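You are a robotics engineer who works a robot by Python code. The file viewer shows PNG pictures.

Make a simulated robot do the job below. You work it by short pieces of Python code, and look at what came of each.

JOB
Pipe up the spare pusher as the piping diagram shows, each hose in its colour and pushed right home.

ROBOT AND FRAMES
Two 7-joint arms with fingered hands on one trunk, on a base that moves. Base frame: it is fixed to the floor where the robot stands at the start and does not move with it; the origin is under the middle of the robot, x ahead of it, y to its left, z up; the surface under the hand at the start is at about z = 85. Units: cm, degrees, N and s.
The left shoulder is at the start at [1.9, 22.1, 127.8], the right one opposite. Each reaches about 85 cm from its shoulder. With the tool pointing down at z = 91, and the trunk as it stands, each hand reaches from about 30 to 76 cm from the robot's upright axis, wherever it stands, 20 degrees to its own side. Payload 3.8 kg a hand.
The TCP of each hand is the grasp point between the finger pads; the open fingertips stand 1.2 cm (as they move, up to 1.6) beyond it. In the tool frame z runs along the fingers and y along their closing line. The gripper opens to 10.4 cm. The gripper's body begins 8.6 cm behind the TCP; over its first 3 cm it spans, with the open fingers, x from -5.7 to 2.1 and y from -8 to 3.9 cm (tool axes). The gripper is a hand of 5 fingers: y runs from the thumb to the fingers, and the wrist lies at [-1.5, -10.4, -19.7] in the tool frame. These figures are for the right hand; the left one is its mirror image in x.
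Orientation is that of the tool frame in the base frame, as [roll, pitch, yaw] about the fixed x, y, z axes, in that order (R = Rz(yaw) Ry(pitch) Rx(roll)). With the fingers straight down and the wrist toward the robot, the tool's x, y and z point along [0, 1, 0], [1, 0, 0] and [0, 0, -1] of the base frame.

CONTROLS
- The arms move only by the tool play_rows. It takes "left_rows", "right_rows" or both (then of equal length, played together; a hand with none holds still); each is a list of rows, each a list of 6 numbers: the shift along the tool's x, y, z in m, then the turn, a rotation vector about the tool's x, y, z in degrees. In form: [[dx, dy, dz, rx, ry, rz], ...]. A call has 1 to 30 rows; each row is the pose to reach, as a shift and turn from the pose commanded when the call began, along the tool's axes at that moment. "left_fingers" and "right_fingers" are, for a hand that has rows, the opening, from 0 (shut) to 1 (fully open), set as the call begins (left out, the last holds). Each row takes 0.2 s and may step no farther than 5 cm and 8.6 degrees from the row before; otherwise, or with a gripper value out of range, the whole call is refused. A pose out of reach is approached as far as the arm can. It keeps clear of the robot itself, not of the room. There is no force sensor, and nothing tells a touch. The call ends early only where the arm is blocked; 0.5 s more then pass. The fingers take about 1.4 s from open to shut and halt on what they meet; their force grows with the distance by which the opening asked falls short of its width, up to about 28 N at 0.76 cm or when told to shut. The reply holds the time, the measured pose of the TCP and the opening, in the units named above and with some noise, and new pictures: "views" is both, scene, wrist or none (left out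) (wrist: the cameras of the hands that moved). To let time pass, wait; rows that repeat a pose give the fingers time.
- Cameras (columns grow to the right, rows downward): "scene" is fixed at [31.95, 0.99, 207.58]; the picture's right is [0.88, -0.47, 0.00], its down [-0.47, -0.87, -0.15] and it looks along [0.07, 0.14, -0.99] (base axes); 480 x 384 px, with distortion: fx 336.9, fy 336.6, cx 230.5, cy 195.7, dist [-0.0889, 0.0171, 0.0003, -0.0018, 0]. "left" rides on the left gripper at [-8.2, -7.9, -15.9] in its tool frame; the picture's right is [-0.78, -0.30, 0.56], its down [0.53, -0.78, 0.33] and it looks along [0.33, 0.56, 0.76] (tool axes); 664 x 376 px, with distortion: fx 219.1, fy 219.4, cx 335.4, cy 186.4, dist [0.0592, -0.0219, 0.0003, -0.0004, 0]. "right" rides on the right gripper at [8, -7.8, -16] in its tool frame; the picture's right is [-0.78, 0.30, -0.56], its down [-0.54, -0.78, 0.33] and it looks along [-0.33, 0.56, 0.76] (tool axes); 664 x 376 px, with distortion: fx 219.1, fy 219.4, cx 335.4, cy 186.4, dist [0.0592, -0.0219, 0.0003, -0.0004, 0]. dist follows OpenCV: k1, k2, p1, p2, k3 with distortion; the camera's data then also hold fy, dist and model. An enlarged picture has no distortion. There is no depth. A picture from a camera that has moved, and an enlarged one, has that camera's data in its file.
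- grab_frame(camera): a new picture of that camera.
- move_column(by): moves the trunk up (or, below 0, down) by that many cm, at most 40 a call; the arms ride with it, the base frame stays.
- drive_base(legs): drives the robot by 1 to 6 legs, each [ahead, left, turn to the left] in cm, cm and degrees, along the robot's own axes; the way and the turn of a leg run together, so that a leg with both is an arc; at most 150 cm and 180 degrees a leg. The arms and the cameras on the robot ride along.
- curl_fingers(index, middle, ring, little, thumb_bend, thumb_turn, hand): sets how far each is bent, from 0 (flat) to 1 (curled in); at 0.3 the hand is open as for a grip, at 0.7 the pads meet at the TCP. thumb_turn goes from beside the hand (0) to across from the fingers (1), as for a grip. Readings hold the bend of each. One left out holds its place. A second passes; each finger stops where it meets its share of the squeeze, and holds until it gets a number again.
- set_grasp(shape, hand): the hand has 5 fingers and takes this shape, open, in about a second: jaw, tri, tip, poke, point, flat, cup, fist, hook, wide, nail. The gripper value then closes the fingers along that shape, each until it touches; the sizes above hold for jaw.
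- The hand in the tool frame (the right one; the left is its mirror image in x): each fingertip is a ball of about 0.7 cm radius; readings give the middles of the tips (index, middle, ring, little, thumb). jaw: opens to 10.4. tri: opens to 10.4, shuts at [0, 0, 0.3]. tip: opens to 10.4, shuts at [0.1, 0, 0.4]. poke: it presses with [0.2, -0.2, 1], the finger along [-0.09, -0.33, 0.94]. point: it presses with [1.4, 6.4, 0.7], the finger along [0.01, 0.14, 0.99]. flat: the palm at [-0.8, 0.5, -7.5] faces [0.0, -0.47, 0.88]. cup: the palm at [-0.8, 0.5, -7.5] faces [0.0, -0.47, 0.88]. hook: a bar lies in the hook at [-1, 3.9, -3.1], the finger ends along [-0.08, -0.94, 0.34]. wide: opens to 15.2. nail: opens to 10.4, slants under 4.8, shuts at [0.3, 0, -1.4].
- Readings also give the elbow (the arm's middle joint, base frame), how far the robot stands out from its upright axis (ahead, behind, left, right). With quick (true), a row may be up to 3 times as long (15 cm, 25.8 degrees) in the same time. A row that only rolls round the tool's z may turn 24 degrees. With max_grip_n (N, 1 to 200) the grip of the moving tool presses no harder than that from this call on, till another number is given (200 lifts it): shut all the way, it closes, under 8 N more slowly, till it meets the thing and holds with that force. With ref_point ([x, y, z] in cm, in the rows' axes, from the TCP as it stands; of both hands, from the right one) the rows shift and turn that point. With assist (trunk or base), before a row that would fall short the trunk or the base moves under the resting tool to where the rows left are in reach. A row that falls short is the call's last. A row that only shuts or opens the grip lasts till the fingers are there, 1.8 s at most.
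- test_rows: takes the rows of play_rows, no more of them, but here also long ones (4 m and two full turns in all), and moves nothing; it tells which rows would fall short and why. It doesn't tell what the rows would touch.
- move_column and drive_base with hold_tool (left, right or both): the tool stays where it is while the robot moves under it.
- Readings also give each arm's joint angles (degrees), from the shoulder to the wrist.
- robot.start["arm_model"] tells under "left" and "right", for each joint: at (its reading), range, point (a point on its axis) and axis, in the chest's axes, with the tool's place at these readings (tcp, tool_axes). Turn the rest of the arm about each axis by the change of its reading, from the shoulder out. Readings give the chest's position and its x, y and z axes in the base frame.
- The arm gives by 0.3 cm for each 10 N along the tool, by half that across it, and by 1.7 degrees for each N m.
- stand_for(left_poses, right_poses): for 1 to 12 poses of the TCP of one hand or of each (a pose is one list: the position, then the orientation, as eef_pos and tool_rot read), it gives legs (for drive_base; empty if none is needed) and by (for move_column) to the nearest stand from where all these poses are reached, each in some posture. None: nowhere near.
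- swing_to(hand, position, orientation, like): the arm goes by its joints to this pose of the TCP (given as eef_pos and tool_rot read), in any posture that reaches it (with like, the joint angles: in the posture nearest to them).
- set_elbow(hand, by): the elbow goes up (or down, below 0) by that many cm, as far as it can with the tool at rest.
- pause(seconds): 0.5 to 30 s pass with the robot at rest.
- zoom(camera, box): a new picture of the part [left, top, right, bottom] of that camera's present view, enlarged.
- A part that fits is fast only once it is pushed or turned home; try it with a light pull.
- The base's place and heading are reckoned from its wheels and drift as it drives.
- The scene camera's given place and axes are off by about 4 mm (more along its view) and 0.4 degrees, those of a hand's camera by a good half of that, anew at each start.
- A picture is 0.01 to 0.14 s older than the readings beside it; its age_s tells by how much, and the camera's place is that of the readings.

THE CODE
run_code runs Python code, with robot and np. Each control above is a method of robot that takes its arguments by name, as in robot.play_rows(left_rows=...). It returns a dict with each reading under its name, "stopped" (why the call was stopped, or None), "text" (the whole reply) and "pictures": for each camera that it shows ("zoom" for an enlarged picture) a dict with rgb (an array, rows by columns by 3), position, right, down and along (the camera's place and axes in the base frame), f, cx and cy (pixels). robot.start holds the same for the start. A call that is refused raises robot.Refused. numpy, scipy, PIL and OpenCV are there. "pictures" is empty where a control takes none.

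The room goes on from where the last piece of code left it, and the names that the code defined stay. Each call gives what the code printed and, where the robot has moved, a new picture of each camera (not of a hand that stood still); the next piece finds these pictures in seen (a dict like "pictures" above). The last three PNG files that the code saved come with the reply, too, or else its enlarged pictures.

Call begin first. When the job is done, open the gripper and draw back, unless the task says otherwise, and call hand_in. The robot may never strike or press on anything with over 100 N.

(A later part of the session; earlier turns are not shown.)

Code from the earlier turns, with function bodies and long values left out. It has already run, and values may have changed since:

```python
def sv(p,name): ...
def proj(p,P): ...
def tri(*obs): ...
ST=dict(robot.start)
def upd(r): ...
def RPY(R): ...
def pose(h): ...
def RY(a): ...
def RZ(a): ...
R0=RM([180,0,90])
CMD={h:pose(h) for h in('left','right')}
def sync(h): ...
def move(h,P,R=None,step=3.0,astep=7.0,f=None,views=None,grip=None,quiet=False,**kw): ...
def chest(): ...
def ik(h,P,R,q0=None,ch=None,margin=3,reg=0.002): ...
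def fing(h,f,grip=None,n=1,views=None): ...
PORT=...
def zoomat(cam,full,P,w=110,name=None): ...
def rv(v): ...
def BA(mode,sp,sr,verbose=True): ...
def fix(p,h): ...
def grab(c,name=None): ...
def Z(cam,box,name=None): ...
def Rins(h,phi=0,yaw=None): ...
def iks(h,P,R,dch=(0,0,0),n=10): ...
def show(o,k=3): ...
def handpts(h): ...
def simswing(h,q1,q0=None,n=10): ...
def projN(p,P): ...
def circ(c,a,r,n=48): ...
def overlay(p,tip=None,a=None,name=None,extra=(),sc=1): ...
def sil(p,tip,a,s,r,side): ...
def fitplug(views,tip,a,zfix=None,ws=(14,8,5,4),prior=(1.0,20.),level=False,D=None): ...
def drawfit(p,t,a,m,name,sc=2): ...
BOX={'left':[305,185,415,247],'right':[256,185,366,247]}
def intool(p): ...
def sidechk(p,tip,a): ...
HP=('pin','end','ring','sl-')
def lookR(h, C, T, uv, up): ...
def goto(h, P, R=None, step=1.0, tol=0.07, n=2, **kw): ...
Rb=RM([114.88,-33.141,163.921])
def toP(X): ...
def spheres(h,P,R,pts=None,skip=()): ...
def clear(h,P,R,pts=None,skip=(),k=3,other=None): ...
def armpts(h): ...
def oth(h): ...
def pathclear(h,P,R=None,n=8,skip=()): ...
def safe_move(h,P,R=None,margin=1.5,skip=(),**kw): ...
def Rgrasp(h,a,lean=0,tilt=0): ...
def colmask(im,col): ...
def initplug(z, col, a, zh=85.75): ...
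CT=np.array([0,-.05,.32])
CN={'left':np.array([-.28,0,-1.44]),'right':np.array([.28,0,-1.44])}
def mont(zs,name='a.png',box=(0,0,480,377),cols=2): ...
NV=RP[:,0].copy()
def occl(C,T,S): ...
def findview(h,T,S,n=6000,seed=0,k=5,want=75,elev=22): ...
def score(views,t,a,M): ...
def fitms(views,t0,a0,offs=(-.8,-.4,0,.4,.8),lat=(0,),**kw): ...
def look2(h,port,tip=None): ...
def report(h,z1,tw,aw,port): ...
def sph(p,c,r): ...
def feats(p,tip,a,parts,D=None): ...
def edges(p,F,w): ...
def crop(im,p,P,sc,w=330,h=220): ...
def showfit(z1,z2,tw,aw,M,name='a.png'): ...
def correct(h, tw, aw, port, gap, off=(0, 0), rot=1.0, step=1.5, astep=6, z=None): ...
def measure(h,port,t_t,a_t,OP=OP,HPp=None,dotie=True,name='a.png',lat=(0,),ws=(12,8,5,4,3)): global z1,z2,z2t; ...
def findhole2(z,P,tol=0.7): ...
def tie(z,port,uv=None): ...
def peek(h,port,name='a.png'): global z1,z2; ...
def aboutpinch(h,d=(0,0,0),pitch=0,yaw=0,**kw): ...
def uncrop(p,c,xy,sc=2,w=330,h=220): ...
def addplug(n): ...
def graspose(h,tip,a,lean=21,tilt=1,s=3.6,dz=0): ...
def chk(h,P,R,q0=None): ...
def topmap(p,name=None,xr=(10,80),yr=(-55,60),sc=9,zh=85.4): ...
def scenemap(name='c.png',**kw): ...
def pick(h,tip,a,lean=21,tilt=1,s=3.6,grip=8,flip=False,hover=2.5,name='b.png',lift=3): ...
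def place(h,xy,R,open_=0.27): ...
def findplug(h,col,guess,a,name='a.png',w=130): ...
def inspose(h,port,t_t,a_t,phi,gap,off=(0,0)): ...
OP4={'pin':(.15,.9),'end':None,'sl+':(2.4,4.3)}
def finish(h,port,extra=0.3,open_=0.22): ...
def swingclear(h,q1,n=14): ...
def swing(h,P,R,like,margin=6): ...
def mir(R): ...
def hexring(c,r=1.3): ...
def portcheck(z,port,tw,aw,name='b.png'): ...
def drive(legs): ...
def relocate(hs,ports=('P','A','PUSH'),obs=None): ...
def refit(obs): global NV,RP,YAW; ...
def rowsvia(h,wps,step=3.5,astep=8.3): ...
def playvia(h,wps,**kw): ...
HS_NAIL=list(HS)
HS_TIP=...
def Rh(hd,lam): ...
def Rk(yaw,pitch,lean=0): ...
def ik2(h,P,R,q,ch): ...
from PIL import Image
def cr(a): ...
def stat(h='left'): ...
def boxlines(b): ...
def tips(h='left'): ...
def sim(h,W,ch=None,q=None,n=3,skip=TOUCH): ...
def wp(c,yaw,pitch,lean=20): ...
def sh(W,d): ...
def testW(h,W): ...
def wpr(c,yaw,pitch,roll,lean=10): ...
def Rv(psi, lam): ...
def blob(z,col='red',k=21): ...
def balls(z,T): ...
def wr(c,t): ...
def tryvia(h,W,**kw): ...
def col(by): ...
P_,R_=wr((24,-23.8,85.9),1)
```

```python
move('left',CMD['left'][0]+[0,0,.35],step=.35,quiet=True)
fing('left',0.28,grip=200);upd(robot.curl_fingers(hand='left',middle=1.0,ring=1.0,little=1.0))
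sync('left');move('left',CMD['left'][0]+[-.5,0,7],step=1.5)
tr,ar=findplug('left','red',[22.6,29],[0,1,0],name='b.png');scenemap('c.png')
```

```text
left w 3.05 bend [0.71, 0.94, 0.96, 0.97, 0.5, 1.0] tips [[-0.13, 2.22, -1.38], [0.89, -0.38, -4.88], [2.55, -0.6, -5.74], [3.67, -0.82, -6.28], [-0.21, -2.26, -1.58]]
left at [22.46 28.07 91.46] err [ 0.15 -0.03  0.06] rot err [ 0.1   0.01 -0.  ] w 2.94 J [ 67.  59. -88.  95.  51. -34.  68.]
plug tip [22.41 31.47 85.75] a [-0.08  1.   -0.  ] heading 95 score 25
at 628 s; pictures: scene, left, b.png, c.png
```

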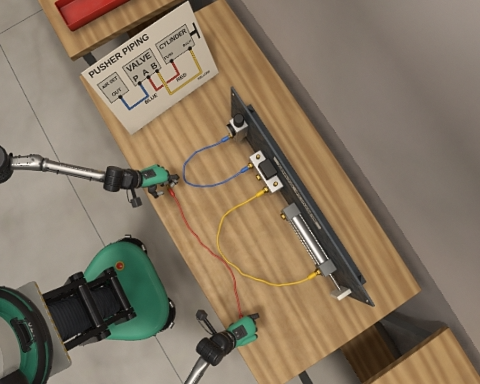

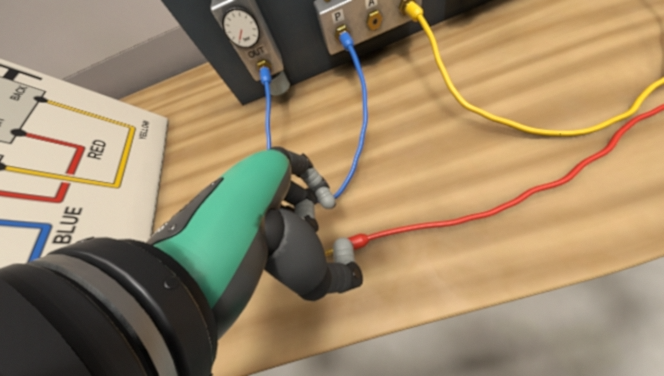

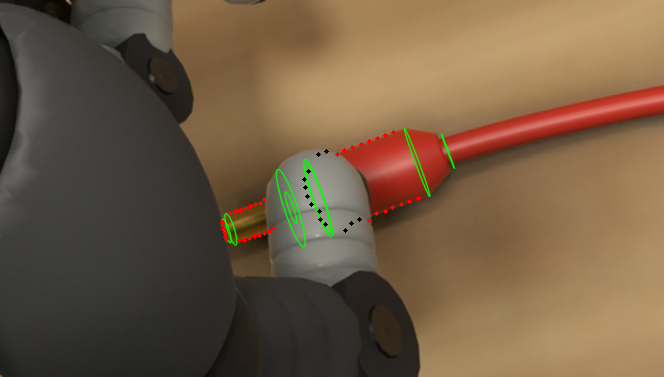

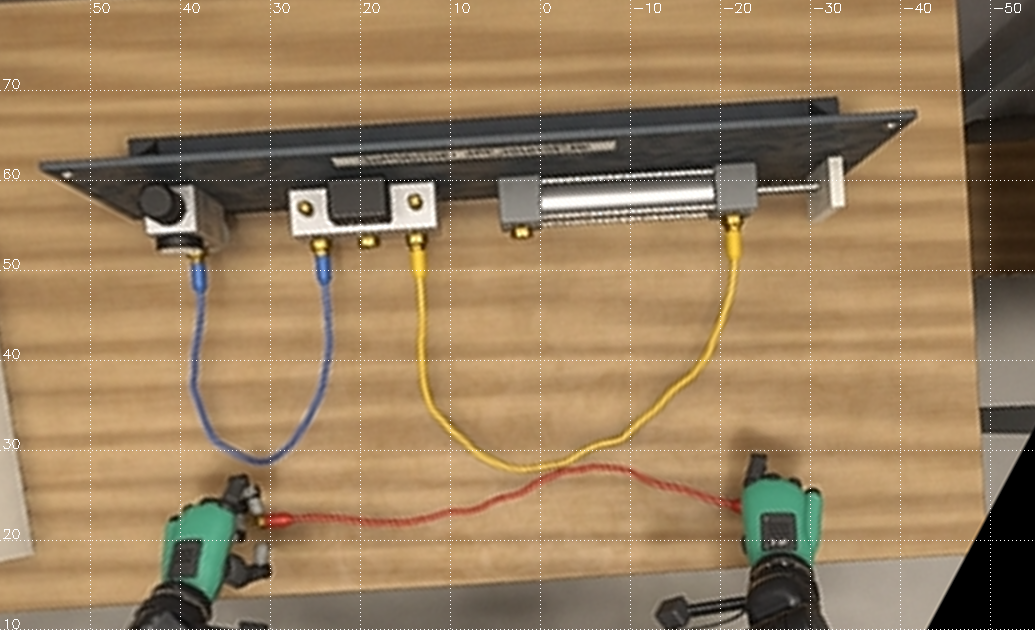

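```python
sync('right')
print(safe_move('left',[14,30,108],None,margin=3),safe_move('right',[10,-24,108],None,margin=3))
c,Rc=chest();ch=(np.array([-5.1,5,127.6]),Rc)
HS=HS_TIP;CNn=dict(CN)
Rp=Rgrasp('left',ar,15,0);Pp=np.array([*(tr-3.6*ar)[:2],85.9])-Rp@CT
q,e,pts=ik('left',Pp,Rp,[82,33,-120,90,-78,95,55],ch);print('pick',q.round(),e,pts[3],clear('left',Pp,Rp,pts,k=3))
addplug('P')
for lean in(10,15,22):
  for phi in(0,8,15):
    at=Rgrasp('left',[1,0,0],lean,0).T@np.array([1,0,0.]);tt=CT+3.6*at
    P,R=inspose('left','A',tt,at,phi,-1.5);q2,e,pts=ik('left',P,R,[92,42,-115,100,-116,76,-20],ch)
    print(lean,phi,q2.round(),round(e,2),clear('left',P,R,pts,k=4,skip=('idx','th')))
```

```text
left at [ 14.21  29.65 108.11] err [ 0.21 -0.35  0.11] rot err [0. 0. 0.] w 2.94 J [ 77.  81. -77. 123.  66. -53.  64.]
right at [ 10.18 -23.71 108.42] err [0.18 0.29 0.42] rot err [-0.1  -0.1  -0.08] w 3.15 J [  43.   76.  -39.  130. -129.   80. -135.]
True True
pick [  83.   47. -119.  107.  -78.   85.   67.] 0.0004216092780390641 [ 20.58  46.47 122.82] [(0.2, 'idx', 'table'), (11.4, 'wrist', 'plugP'), (14.4, 'wrist', 'plugB')]
10 0 [  90.   15. -114.   77. -108.   97.  -17.] 0.0 [(1.1, 'thI', 'plugB'), (1.2, 'midP', 'plugP'), (1.4, 'idxD', 'fA'), (1.6, 'midP', 'fP')]
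10 8 [  90.   21. -112.   82. -107.   91.  -17.] 0.0 [(0.6, 'midP', 'plugP'), (1.3, 'idxP', 'fP'), (1.5, 'thI', 'plugB'), (1.5, 'idxD', 'fA')]
10 15 [  90.   26. -111.   86. -107.   86.  -17.] 0.0 [(0.2, 'midP', 'plugP'), (1.0, 'idxP', 'fP'), (1.6, 'idxD', 'fA'), (1.7, 'idxP', 'valve')]
15 0 [  90.   16. -115.   81. -112.   97.  -11.] 0.0 [(1.1, 'thI', 'plugB'), (1.2, 'midP', 'plugP'), (1.5, 'idxD', 'fA'), (1.8, 'midP', 'fP')]
15 8 [  91.   22. -113.   86. -111.   91.  -11.] 0.0 [(0.6, 'midP', 'plugP'), (1.5, 'thI', 'plugB'), (1.5, 'idxP', 'fP'), (1.6, 'idxD', 'fA')]
15 15 [  91.   27. -112.   90. -111.   85.  -11.] 0.0 [(0.2, 'midP', 'plugP'), (1.2, 'idxP', 'fP'), (1.7, 'idxD', 'fA'), (1.8, 'thI', 'plugB')]
22 0 [  90.   17. -116.   86. -117.   96.   -3.] 0.0 [(1.1, 'thI', 'plugB'), (1.1, 'midP', 'plugP'), (1.7, 'idxD', 'fA'), (1.9, 'idxD', 'fP')]
22 8 [  90.   23. -114.   91. -117.   90.   -2.] 0.0 [(0.6, 'midP', 'plugP'), (1.4, 'thI', 'plugB'), (1.8, 'idxD', 'fA'), (1.8, 'midP', 'fP')]
22 15 [  90.   28. -113.   95. -117.   85.   -2.] 0.0 [(0.1, 'midD', 'plugP'), (1.6, 'idxP', 'fP'), (1.8, 'thI', 'plugB'), (1.8, 'idxD', 'fA')]
at 632 s; pictures: scene, right, left
```

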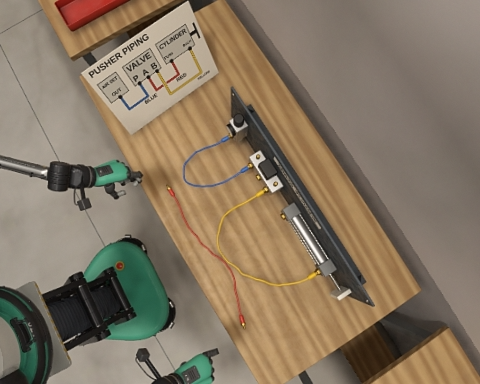

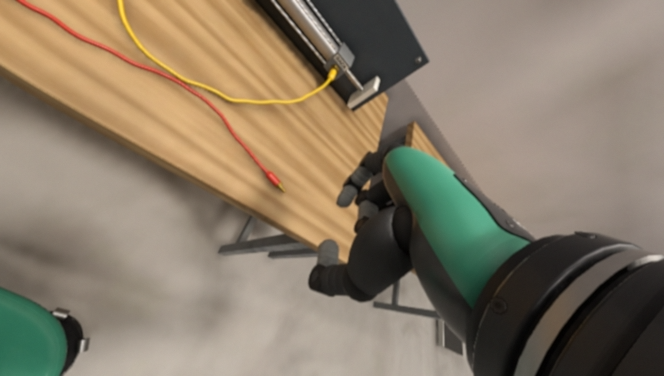

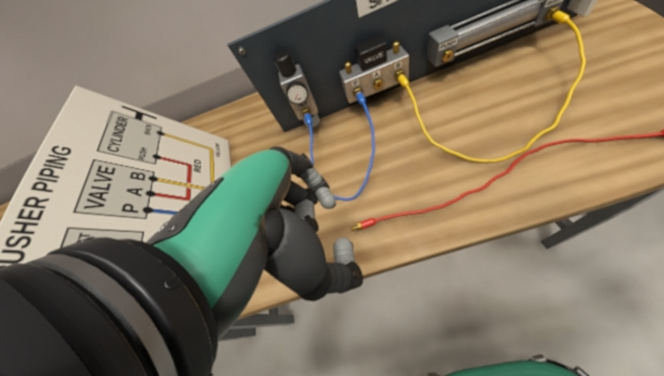

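```python
Rs=Rgrasp('left',[np.cos(np.radians(70)),np.sin(np.radians(70)),0],15,0)
safe_move('left',[8,28,116],None,margin=3)
ok=swing('left',[-4,29,106],Rs,[90,55,-115,110,-85,90,45])
print(ST['left_elbow'],ST['stands out'])
```

```text
left at [  8.34  27.84 116.32] err [ 0.34 -0.16  0.32] rot err [ 0.11 -0.08  0.03] w 2.94 J [ 83.  87. -68. 135.  76. -65.  66.]
swing [ 105.   50. -109.  121.  -67.  112.   57.] 0.0 (13.2, 'idx', 'other cam', np.float64(0.57))
left [ -4.02  29.   105.99] [105.5, 49.4, -110.3, 120.8, -66.9, 111.1, 56.3]
[-10.15, 48.12, 131.8] [50.0, 36.8, 49.4, 57.4]
at 638 s; pictures: scene, left
```

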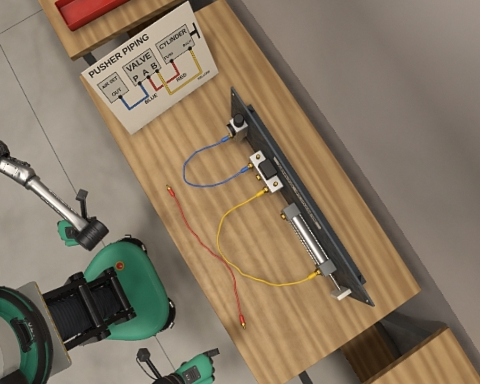

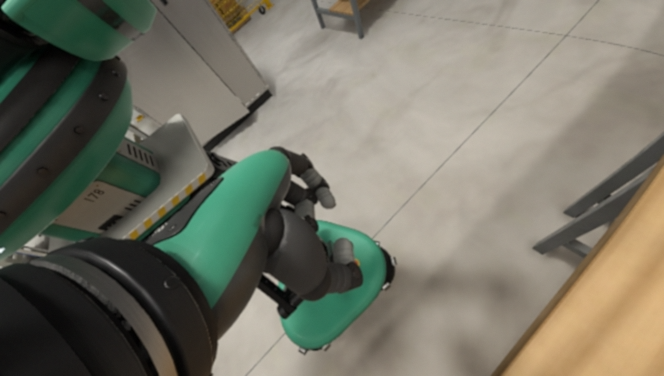

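```python
r=drive([[29,0,0]]);print(r.get('stopped'),pose('left')[0],pose('right')[0],ST['right_joint angles'])
print(Rb.round(2),RPY(Rb))
R1=RZ(35)@RY(-20)@R0
for P,R in(([38,-14,110],R1),([43.5,-6,104],Rb)):
    q,e,pts=ik('right',P,R);print(q.round(),round(e,2))
testW('right',[(np.array([38,-14,110.]),R1),(np.array([43.5,-6,104.]),Rb)])
```

```text
[-5.78, 5.46, 0.0] [-7.59, 5.71, 127.97] [49.9, 39.0, 49.4, 57.4]
None [ 23.6   28.72 106.01] [ 38.   -23.89 108.35] [42.5, 75.6, -37.7, 130.1, -129.1, 80.8, -135.4]
[[-0.8   0.59  0.03]
 [ 0.23  0.27  0.94]
 [ 0.55  0.76 -0.35]] [114.88 -33.14 163.92]
[  37.   87.  -40.  133. -110.   32. -162.] 0.0
[  53.   57.  -80.   84. -161.  -51. -100.] 0.0
2 right hand would fall short: row 2 (row 2: joint 7 at its end (1 is at the shoulder); short by 9.9 cm and 52.0 degrees; another posture of the arm reaches the last pose; with assist the robot looks for a place from which the rows are in reach)
at 641 s; pictures: scene, right, left
```

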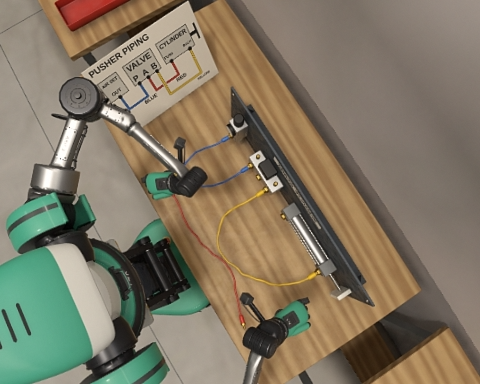

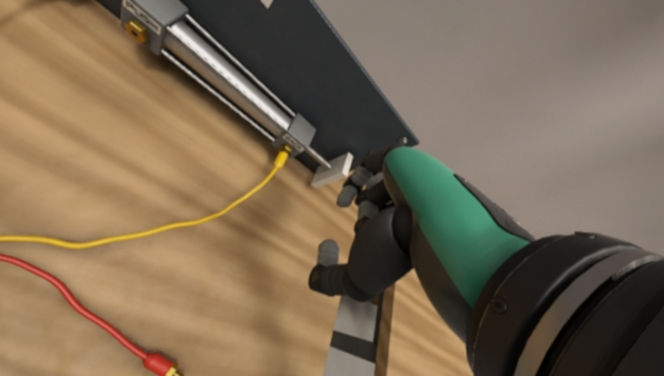

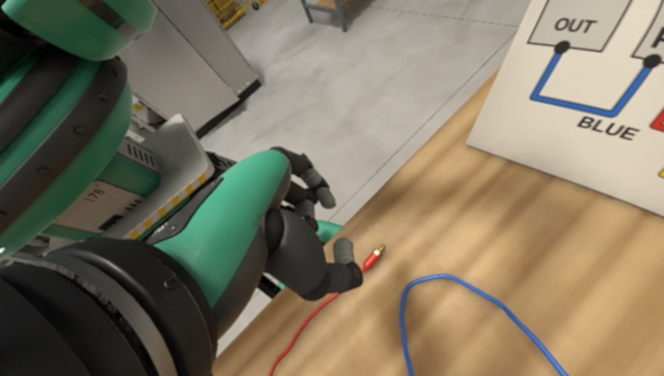

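```python
HS=HS_NAIL
Po=np.array([43.5,-7,103.5])
for like in([70,55,-95,90,30,50,70],[90,50,-110,90,-150,-45,-110]):
    for P in(Po,Po+[-3,-6,8]):
        q,e,pts=ik('right',P,Rb,like);print(P,q.round(),round(e,2),pts[3].round(),clear('right',P,Rb,pts,k=2),swingclear('right',q))
cam=Po+Rb@[8,-7.8,-16];print('cam',cam,toP(cam))
```

```text
[ 43.5  -7.  103.5] [ 65.  57. -98.  82.  31.  55.  73.] 0.0 [ 12. -39. 119.] [(7.9, 'flange', 'plugBACK'), (9.5, 'litP', 'cyl')] (7.9, 'flange', 'plugBACK', np.float64(1.0))
[ 40.5 -13.  111.5] [ 73.  73. -98.  95.  26.  55.  84.] 0.0 [  7. -44. 124.] [(13.6, 'litP', 'panel'), (17.2, 'flange', 'plugBACK')] (12.6, 'idxP', 'plugBACK', np.float64(0.21))
[ 43.5  -7.  103.5] [  75.   56. -112.   82. -141.  -58. -111.] 0.0 [ 14. -39. 121.] [(7.9, 'flange', 'plugBACK'), (9.5, 'litP', 'cyl')] (4.4, 'idxP', 'panel', np.float64(0.5))
[ 40.5 -13.  111.5] [  87.   72. -115.   95. -148.  -57. -101.] 0.0 [  8. -43. 126.] [(13.6, 'litP', 'panel'), (17.2, 'flange', 'plugBACK')] (7.1, 'idxP', 'panel', np.float64(0.43))
cam [ 31.95 -22.19 107.59] [-21.14 -38.1  107.59]
at 641 s; pictures: none, as the robot has not moved
```

```python
ok=swing('right',Po+[-3,-6,8],Rb,[73,73,-98,95,26,55,84])
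if ok:
    RO=relocate(['right'],ports=('A','PUSH'))
    safe_move('right',[43.5,-6,104],Rb,margin=3)
    RO=relocate(['right'],ports=('A','PUSH'),obs=RO)
    zr=zoomat('right',grab('right'),PORT['A']-1.5*NV,w=110);overlay(zr,extra=[hexring(PORT['A'])],name='a.png')
```

```text
swing [ 73.  73. -98.  95.  26.  55.  84.] 0.0 (12.6, 'idxP', 'plugBACK', np.float64(0.21))
right [ 40.5  -12.94 111.42] [68.7, 73.1, -92.9, 94.5, 24.1, 55.2, 84.3]
right A [13.5 -4.6]
right PUSH [15.1 -2.5]
right at [ 43.36  -5.88 103.95] err [-0.14  0.12 -0.05] rot err [ 0.13 -0.08  0.28] w 3.15 J [ 61.  57. -92.  84.  27.  53.  75.]
right A [17.1 -1.8]
at 647 s; pictures: scene, right, a.png
```

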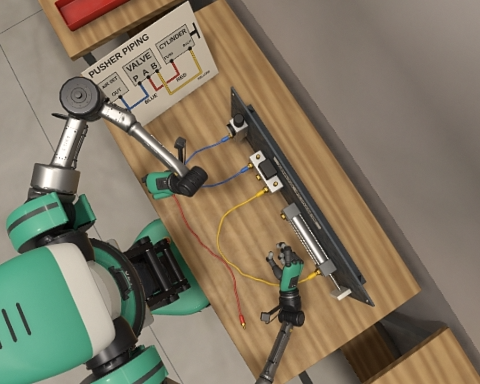

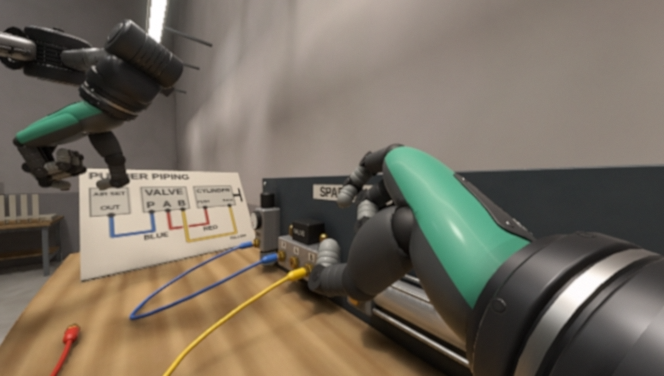

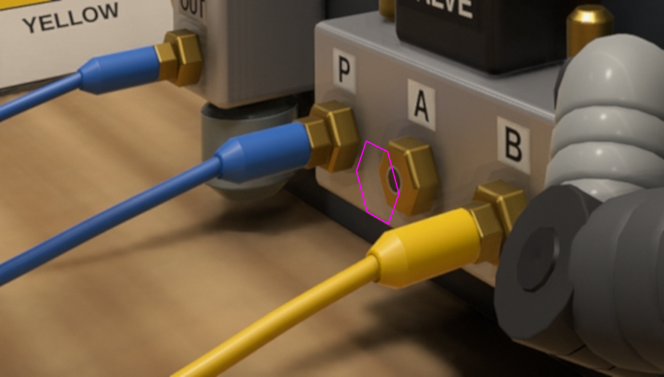

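```python
upd(robot.set_grasp(shape='tip',hand='left'));HS=HS_TIP;CN['left']=CT.copy()
fing('left',0.22,grip=200);upd(robot.curl_fingers(hand='left',middle=1.0,ring=1.0,little=1.0));sync('left')
at=Rgrasp('left',[1,0,0],18,0).T@np.array([1,0,0.]);tt=CT+3.6*at
P,R=inspose('left','A',tt,at,3,5,(0,4))
print(safe_move('left',P,R,margin=2));stat()
RO=relocate(['left'],ports=('A','PUSH'),obs=RO)
P,R=inspose('left','A',tt,at,3,2.5,(0,1.5))
print(safe_move('left',P,R,margin=1.2));stat()
RO=relocate(['left'],ports=('A',),obs=RO)
A_old=PORT['A'].copy();refit(RO)
z1,z2=look2('left','A');Image.fromarray(np.hstack([overlay(z,extra=[hexring(PORT['A'])]) for z in(z1,z2)])).save('a.png')
```

```text
left w 2.07 bend [0.61, 0.93, 0.95, 0.96, 0.62, 1.0] tips [[0.0, 1.76, 0.42], [0.94, -0.34, -4.8], [2.47, -0.65, -5.66], [3.77, -0.79, -6.15], [0.08, -1.85, 0.38]]
left at [42.07 16.55 97.04] err [ 0.04 -0.11  0.31] rot err [ 0.15 -0.01 -0.15] w 2.24 J [ 102.   17. -121.   97. -103.   94.    0.]
True
left elbow [25.32, 33.9, 131.08] J [ 102.   17. -121.   97. -103.   94.    0.] chest [-7.46, 5.72, 127.75] [(4.7, 'idx', 'plugP'), (4.7, 'th', 'plugB'), (8.3, 'idx', 'fA')]
left at [44.58 16.67 94.19] err [ 0.06 -0.15 -0.04] rot err [ 0.12  0.29 -0.05] w 2.24 J [  98.   15. -122.   90. -105.   91.   -3.]
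True
left elbow [25.82, 32.97, 129.02] J [  98.   15. -122.   90. -105.   91.   -3.] chest [-7.3, 5.7, 127.65] [(2.0, 'idxD', 'plugP'), (2.1, 'th', 'plugB'), (5.3, 'idx', 'fA')]
shift [ 0.48 -0.15  0.   -0.15] res 0.9
at 654 s; pictures: scene, left, a.png
```

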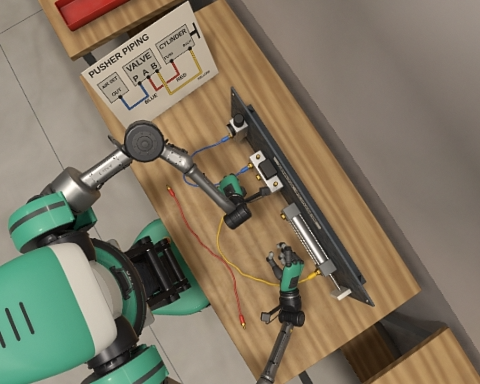

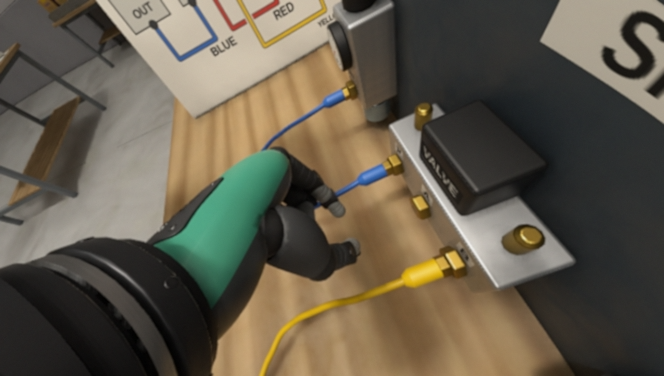

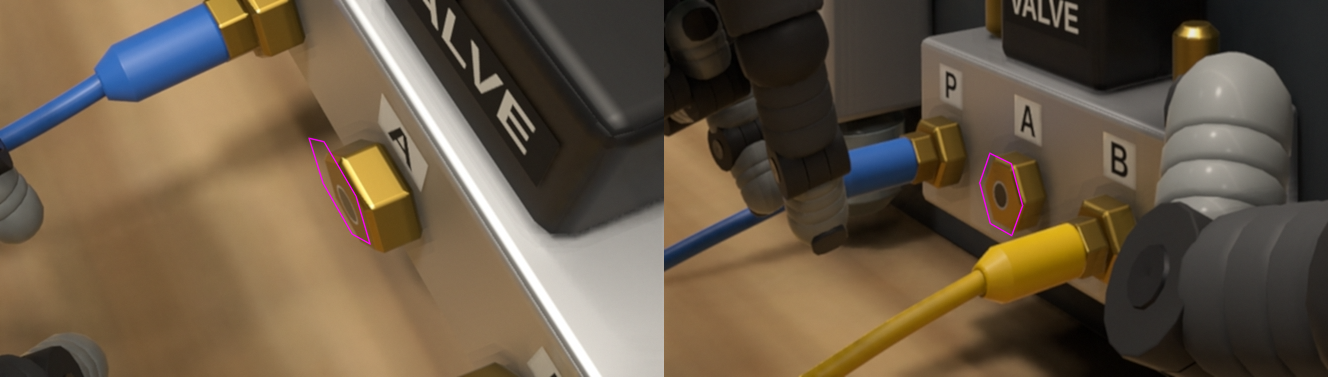

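```python
uv2,s=findhole2(z2,PORT['A']);print(uv2,s)
XA,e=tri((z1,346,206),(z2,*uv2));d=XA-PORT['A'];print(XA,e,d)
Rp=Rgrasp('left',ar,18,0)
d[2]=0
for n in PORT: PORT[n]=PORT[n]+d
print(PORT['A'],proj(z1,PORT['A']),proj(z2,PORT['A']))
aboutpinch('left',(-3,0,5),step=2)
G=tr-3.6*ar
print(safe_move('left',np.array([G[0]+1.6,G[1],90])-Rp@CT,Rp,margin=2));stat()
tr,ar=findplug('left','red',G,ar,name='b.png')
```

```text
[336.11 194.91] 0.3199598
[51.09 16.59 92.53] [0.09 0.09] [-0.11 -0.4   0.1 ]
[51.09 16.59 92.43] [341.33 207.41] [339.01 197.97]
left at [41.6  16.76 99.24] err [0.07 0.12 0.01] rot err [ 0.05 -0.02 -0.18] w 2.24 J [ 104.   19. -120.  100. -102.   96.    0.]
left at [24.18 27.67 90.19] err [-0.08 -0.11 -0.11] rot err [ 0.01 -0.09  0.05] w 2.24 J [  88.   42. -118.  102.  -72.   91.   68.]
True
left elbow [20.1, 45.37, 124.7] J [  88.   42. -118.  102.  -72.   91.   68.] chest [-7.43, 5.67, 128.06] [(4.1, 'idx', 'table'), (13.5, 'wrist', 'plugP'), (14.8, 'wrist', 'vbox')]
plug tip [21.85 31.49 85.75] a [-0.08  1.    0.  ] heading 95 score 43
at 658 s; pictures: scene, left, b.png
```

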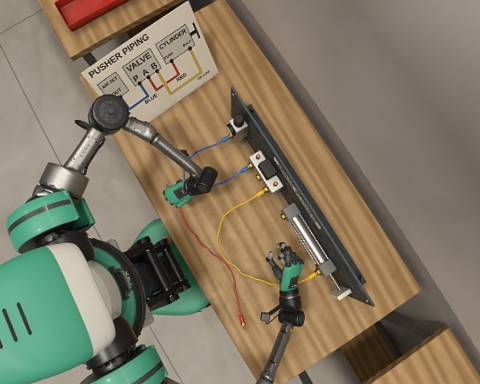

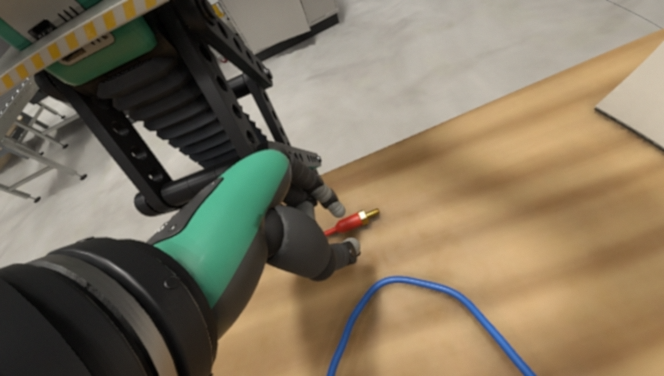

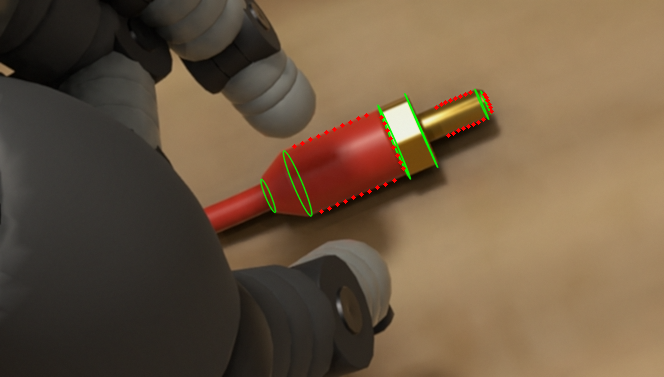

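```python
LE=17
Rp=Rgrasp('left',ar,LE,1.5);G=tr-3.6*ar
def hd(deg): return np.array([np.cos(np.radians(deg)),np.sin(np.radians(deg)),0])
def wl(c,deg,lean=LE,tilt=0):
    R=Rgrasp('left',hd(deg),lean,tilt);return (np.array(c,float)-R@CT,R)
at=Rp.T@ar;tt=CT+3.6*at+[0,0,.15]
WA=[wl((23,28,92),88),wl((33,24,97),48),wl((42,18,97.5),12),inspose('left','A',tt,at,3,3.0,(0,2.5)),inspose('left','A',tt,at,3,2.5)]
testW('left',[(np.array([G[0],G[1],85.9])-Rp@CT,Rp)]+WA);sim('left',[(np.array([G[0],G[1],85.9])-Rp@CT,Rp)]+WA,skip=('idx','th'))
move('left',np.array([G[0],G[1],88])-Rp@CT,Rp,step=1.5,quiet=True)
goto('left',np.array([G[0],G[1],86.7])-Rp@CT,Rp);tips()
overlay(Z('left',BOX['left']),tr,ar,name='a.png')
```

```text
6 every row is in reach
[22. 28. 86.] [  83.   41. -120.  101.  -74.   87.   66.] 0.0 elb [ 20.  45. 123.] (1.5, 'idxD', 'table')
[23. 28. 92.] [  91.   44. -118.  109.  -74.   94.   66.] 0.0 elb [ 20.  46. 126.] (3.5, 'idxD', 'table')
[33. 24. 97.] [  98.   28. -117.  101.  -84.  105.   35.] 0.0 elb [ 24.  39. 129.] (9.2, 'idxD', 'table')
[42. 18. 98.] [ 101.   16. -120.   93.  -99.   99.    3.] 0.0 elb [ 25.  33. 131.] (6.0, 'idxD', 'plugP')
[44. 16. 95.] [  98.   15. -121.   90. -104.   92.   -4.] 0.0 elb [ 26.  33. 130.] (3.0, 'idxD', 'plugP')
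[45. 16. 93.] [  96.   14. -122.   86. -106.   90.   -4.] 0.0 elb [ 26.  32. 128.] (1.2, 'midP', 'plugP')
left at [22.15 27.78 87.07] err [ 0.04 -0.02  0.06] cmd off [0. 0. 0.]
tips [[20.38, 27.76, 86.71], [23.98, 27.97, 86.64]] P [[-30.0, 12.96, 86.71], [-26.39, 12.96, 86.64]]
at 660 s; pictures: scene, left, a.png
```

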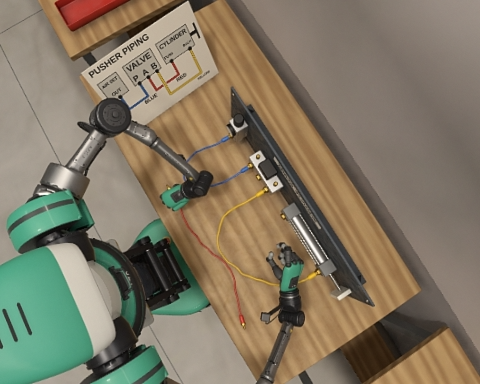

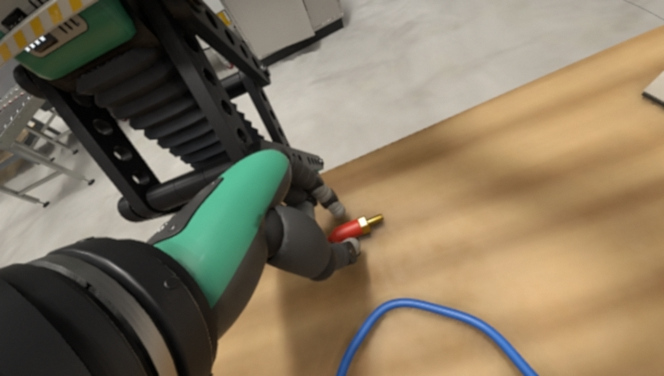

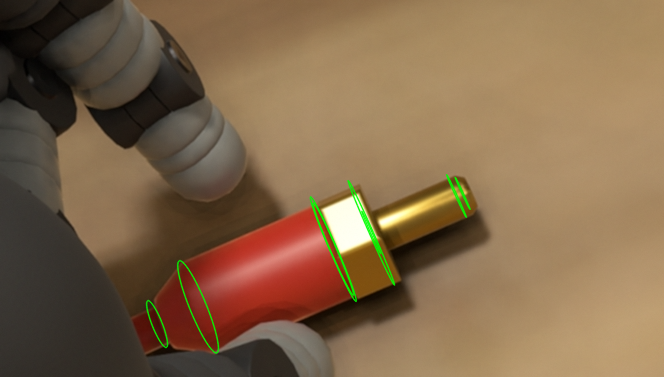

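```python
move('left',CMD['left'][0]+[0,0,-.95],step=.32);tips()
z0=Z('left',BOX['left']);fing('left',0.0,grip=17,n=4);tips();print(pose('left')[0]-CMD['left'][0]);z1=Z('left',BOX['left'])
move('left',CMD['left'][0]+[0,0,3],step=.75);print(ST['left_fingertips'],ST['left_gripper_width'])
z2=Z('left',BOX['left']);mont([z0,z1,z2],'a.png',box=(60,0,560,377),cols=3)
```

```text
left at [22.19 27.79 86.28] err [ 0.08 -0.01  0.22] rot err [ 0.31 -0.04  0.06] w 2.24 J [  83.   41. -120.  101.  -74.   87.   66.]
tips [[20.42, 27.77, 85.92], [24.07, 28.09, 85.97]] P [[-29.96, 12.97, 85.92], [-26.29, 13.08, 85.97]]
left w 0.85 bend [0.67, 1.0, 1.0, 1.0, 0.66, 1.0] tips [[-0.09, 1.01, 0.35], [0.89, -0.38, -5.75], [2.44, -0.73, -6.41], [3.73, -0.56, -6.87], [-0.09, -1.24, 0.27]]
tips [[21.08, 27.81, 85.83], [23.33, 27.98, 85.85]] P [[-29.29, 12.98, 85.83], [-27.04, 13.01, 85.85]]
[-0.   -0.09  0.05]
left at [21.97 27.85 89.12] err [-0.14  0.05  0.06] rot err [ 0.31 -0.04  0.26] w 0.75 J [  86.   44. -118.  105.  -73.   90.   68.]
[[-0.09, 1.01, 0.35], [0.93, -0.22, -5.9], [2.51, -0.4, -6.66], [3.66, -0.5, -7.08], [-0.11, -1.32, 0.28]] 0.75
at 664 s; pictures: scene, left, a.png
```

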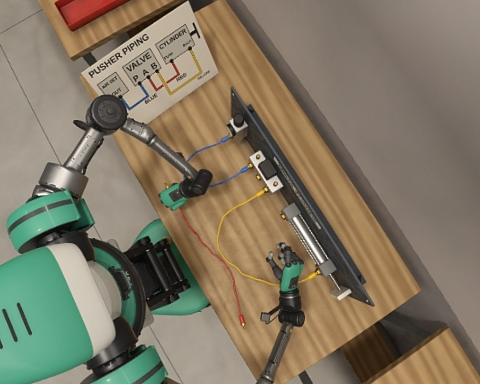

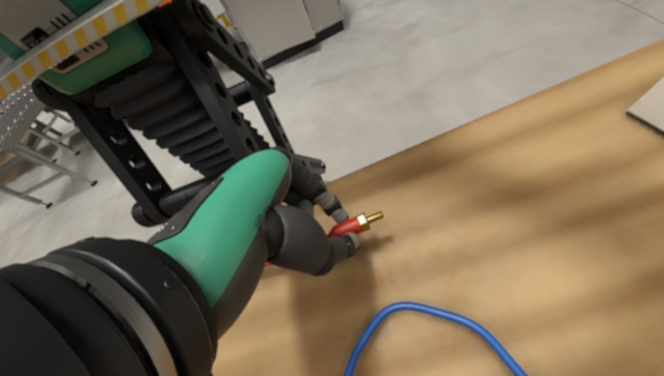

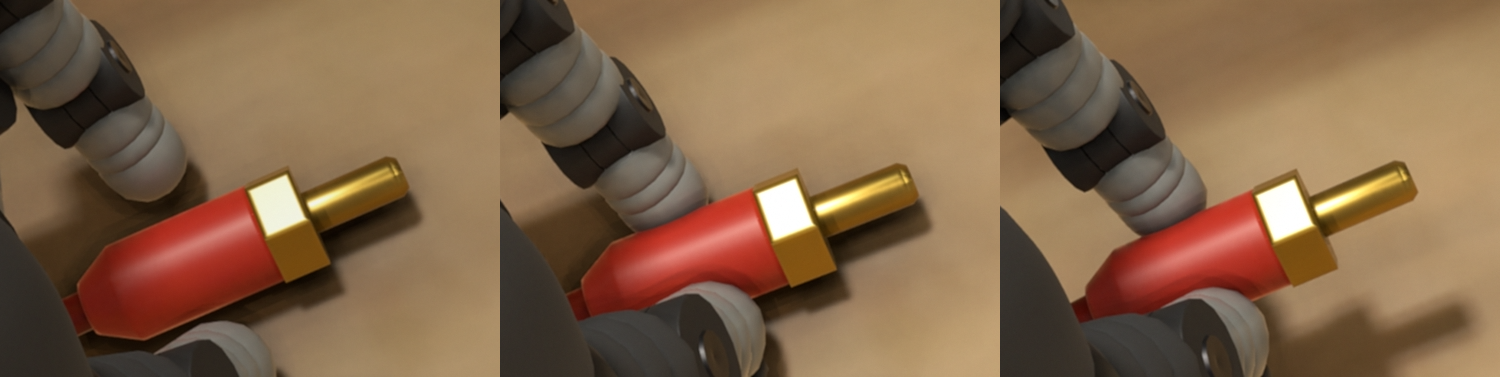

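```python
t_t=CT+3.65*at+[-.08,-.08,.12];a_t=at.copy()
WA=[wl((23,28,92),88),wl((33,24,97),48),wl((42,18,97.5),12),inspose('left','A',t_t,a_t,3,3.0,(0,2.5))]
playvia('left',WA,step=3.2)
P,R=inspose('left','A',t_t,a_t,3,2.2,(0,.4));move('left',P,R,step=1.2)
print(OP4,HP)
tw,aw,t_t2,a_t2=measure('left','A',t_t,a_t,OP=OP4,lat=(-.6,-.3,0,.3,.6),ws=(20,12,8,5,4,3));print(ST['time'])
```

```text
left [-0.12  0.03  0.03] [ 100.   15. -122.   90. -104.   91.   -4.]
left at [44.89 16.32 93.02] err [-0.14 -0.06 -0.2 ] rot err [ 0.13  0.08 -0.16] w 0.77 J [  97.   13. -123.   86. -105.   89.   -4.]
{'pin': (0.15, 0.9), 'end': None, 'sl+': (2.4, 4.3)} ('pin', 'end', 'ring', 'sl-')
tie A [-2.57 -2.77] 0.32727867
fit tip [48.67 16.78 92.74] a [0.98 0.18 0.06] score 51 of 72
rel port (u,v,z) [-2.4   0.33  0.31] yaw 6.8 pitch 3.3 | in tool tip [-3.5   0.14  1.36] a [-0.97  0.12  0.23] lean 13.2 pinch off [ 0.02 -0.25  0.21] s 3.65
[-0.14, 1.09, 0.36] [-0.18, -1.41, 0.27] 0.77
668.6
at 669 s; pictures: scene, left, a.png
```

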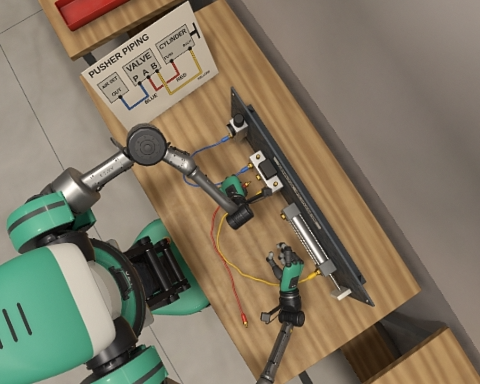

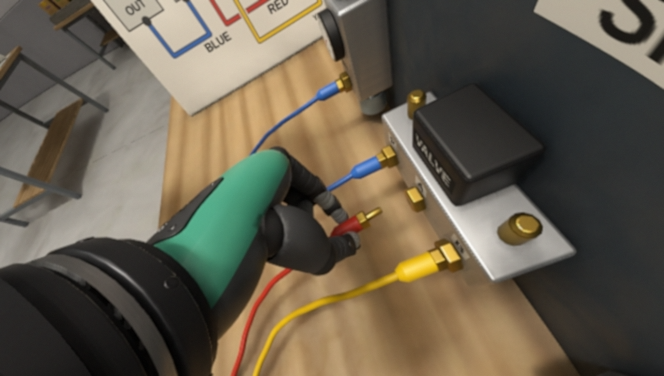

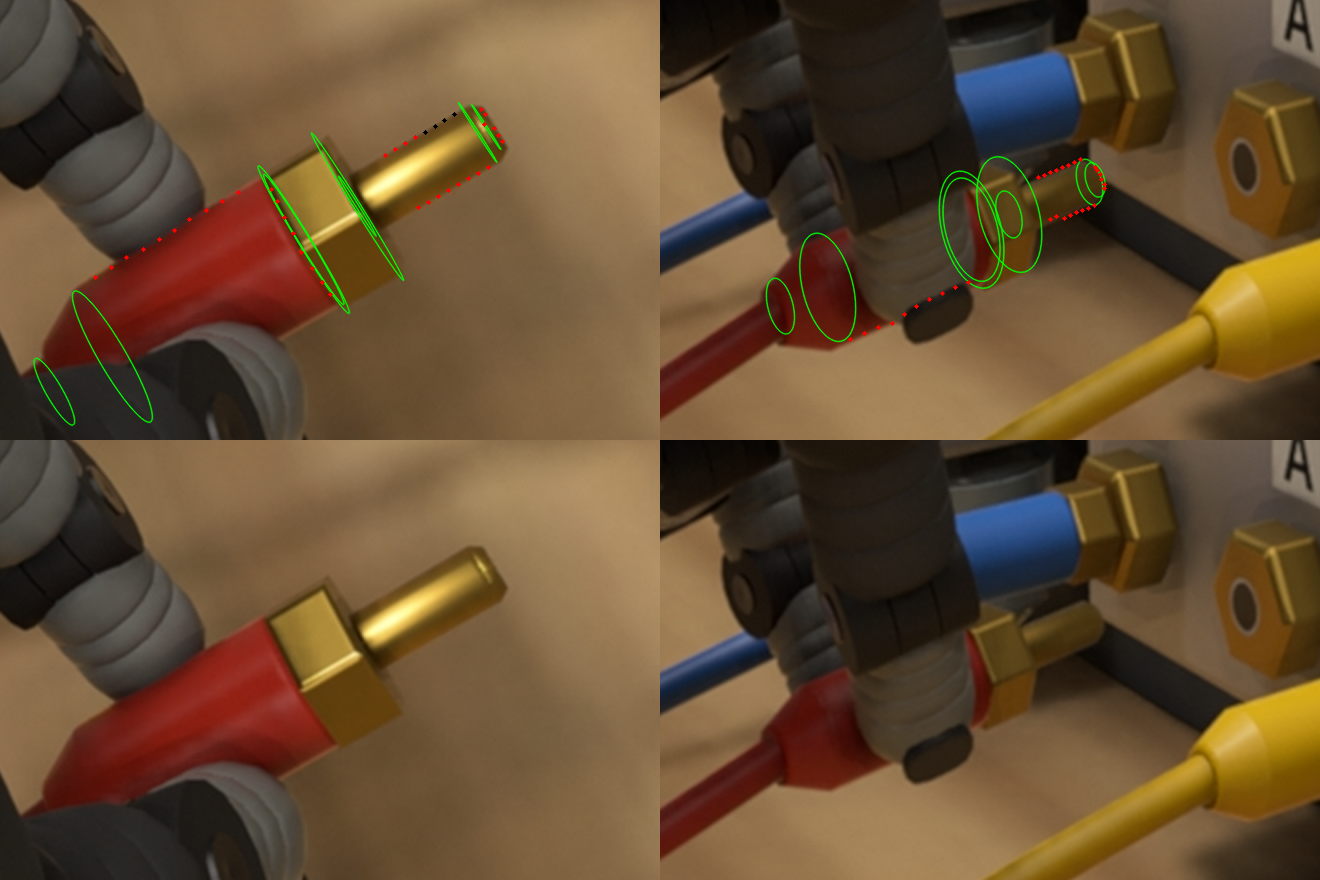

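```python
aw2=aw+[0,0,.035];aw2/=np.linalg.norm(aw2)
P,R=correct('left',tw,aw2,'A',0.55,(0,-.05));print(clear('left',P+2.0*NV,R,k=4,skip=('idx','th')))
move('left',P,R,step=1.2,astep=5)
t_t,a_t=t_t2,a_t2
tw,aw,t_t,a_t=measure('left','A',t_t,a_t,OP=OP4,lat=(-.3,0,.3),ws=(14,8,5,4,3));portcheck(z1,'A',tw,aw);print(ST['time'])
```

```text
[(1.1, 'idxD', 'plugP'), (1.4, 'idxD', 'fA'), (1.4, 'idxD', 'fP'), (1.6, 'idxP', 'valve')]
left at [46.85 16.46 93.08] err [-0.08 -0.14 -0.12] rot err [-0.13 -0.14 -0.15] w 0.78 J [  96.   13. -123.   81. -104.   86.  -18.]
tie A [-2.72 -2.82] 0.33171716
fit tip [50.69 16.53 92.48] a [1.   0.08 0.01] score 46 of 72
rel port (u,v,z) [-0.4  -0.03  0.05] yaw 1.2 pitch 0.4 | in tool tip [-3.56  0.23  1.28] a [-0.97  0.14  0.19] lean 10.8 pinch off [ 0.02 -0.23  0.27] s 3.68
[-0.14, 1.09, 0.36] [-0.34, -1.38, 0.34] 0.78
669.5
at 670 s; pictures: scene, left, a.png, b.png
```

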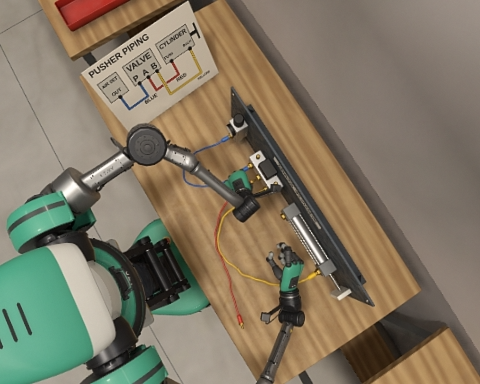

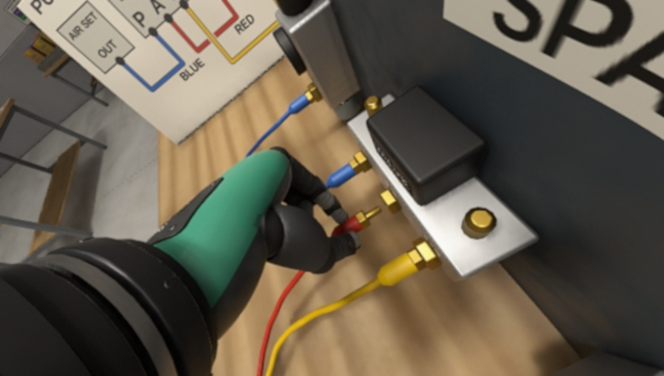

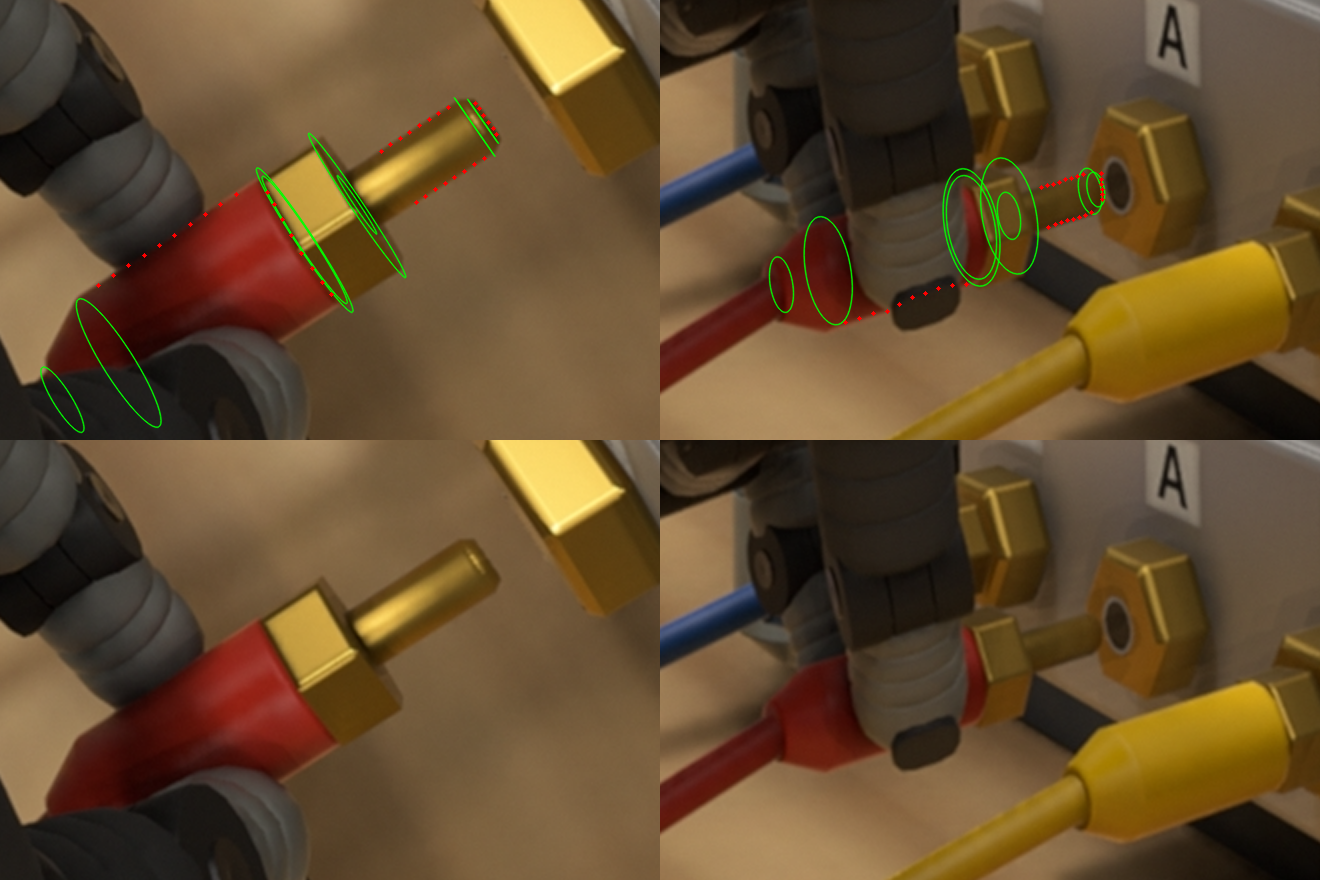

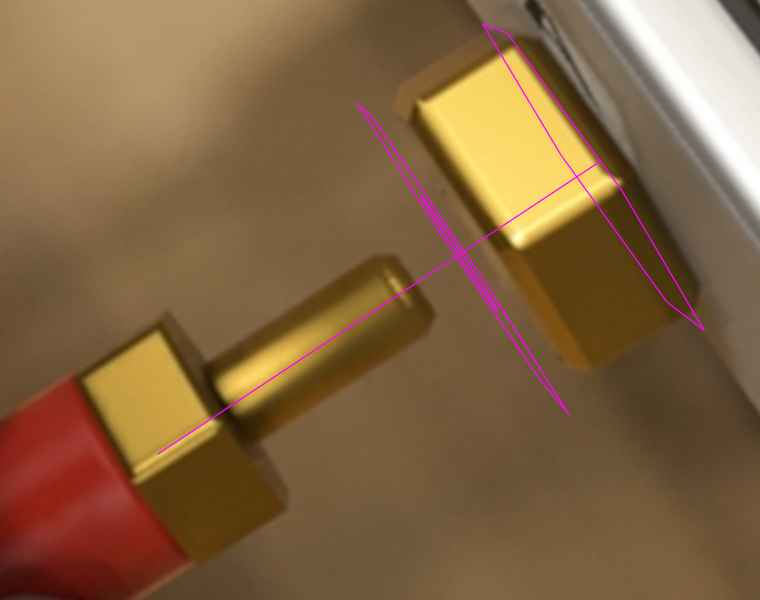

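```python
aboutpinch('left',(1.2,0.0,-0.04),step=.36)
peek('left','A');print(ST['time'])
```

```text
left at [48.07 16.61 93.24] err [-0.06 -0.06  0.08] rot err [-0.13 -0.14 -0.25] w 0.0 J [  96.   13. -123.   78. -104.   86.  -20.]
pinch rel port [-2.88  0.18  0.49] meas-cmd [0.01 0.   0.07] [-0.19, 0.36, 0.42] [0.29, -0.4, 0.33] 0.0
675.4
at 676 s; pictures: scene, left, a.png
```

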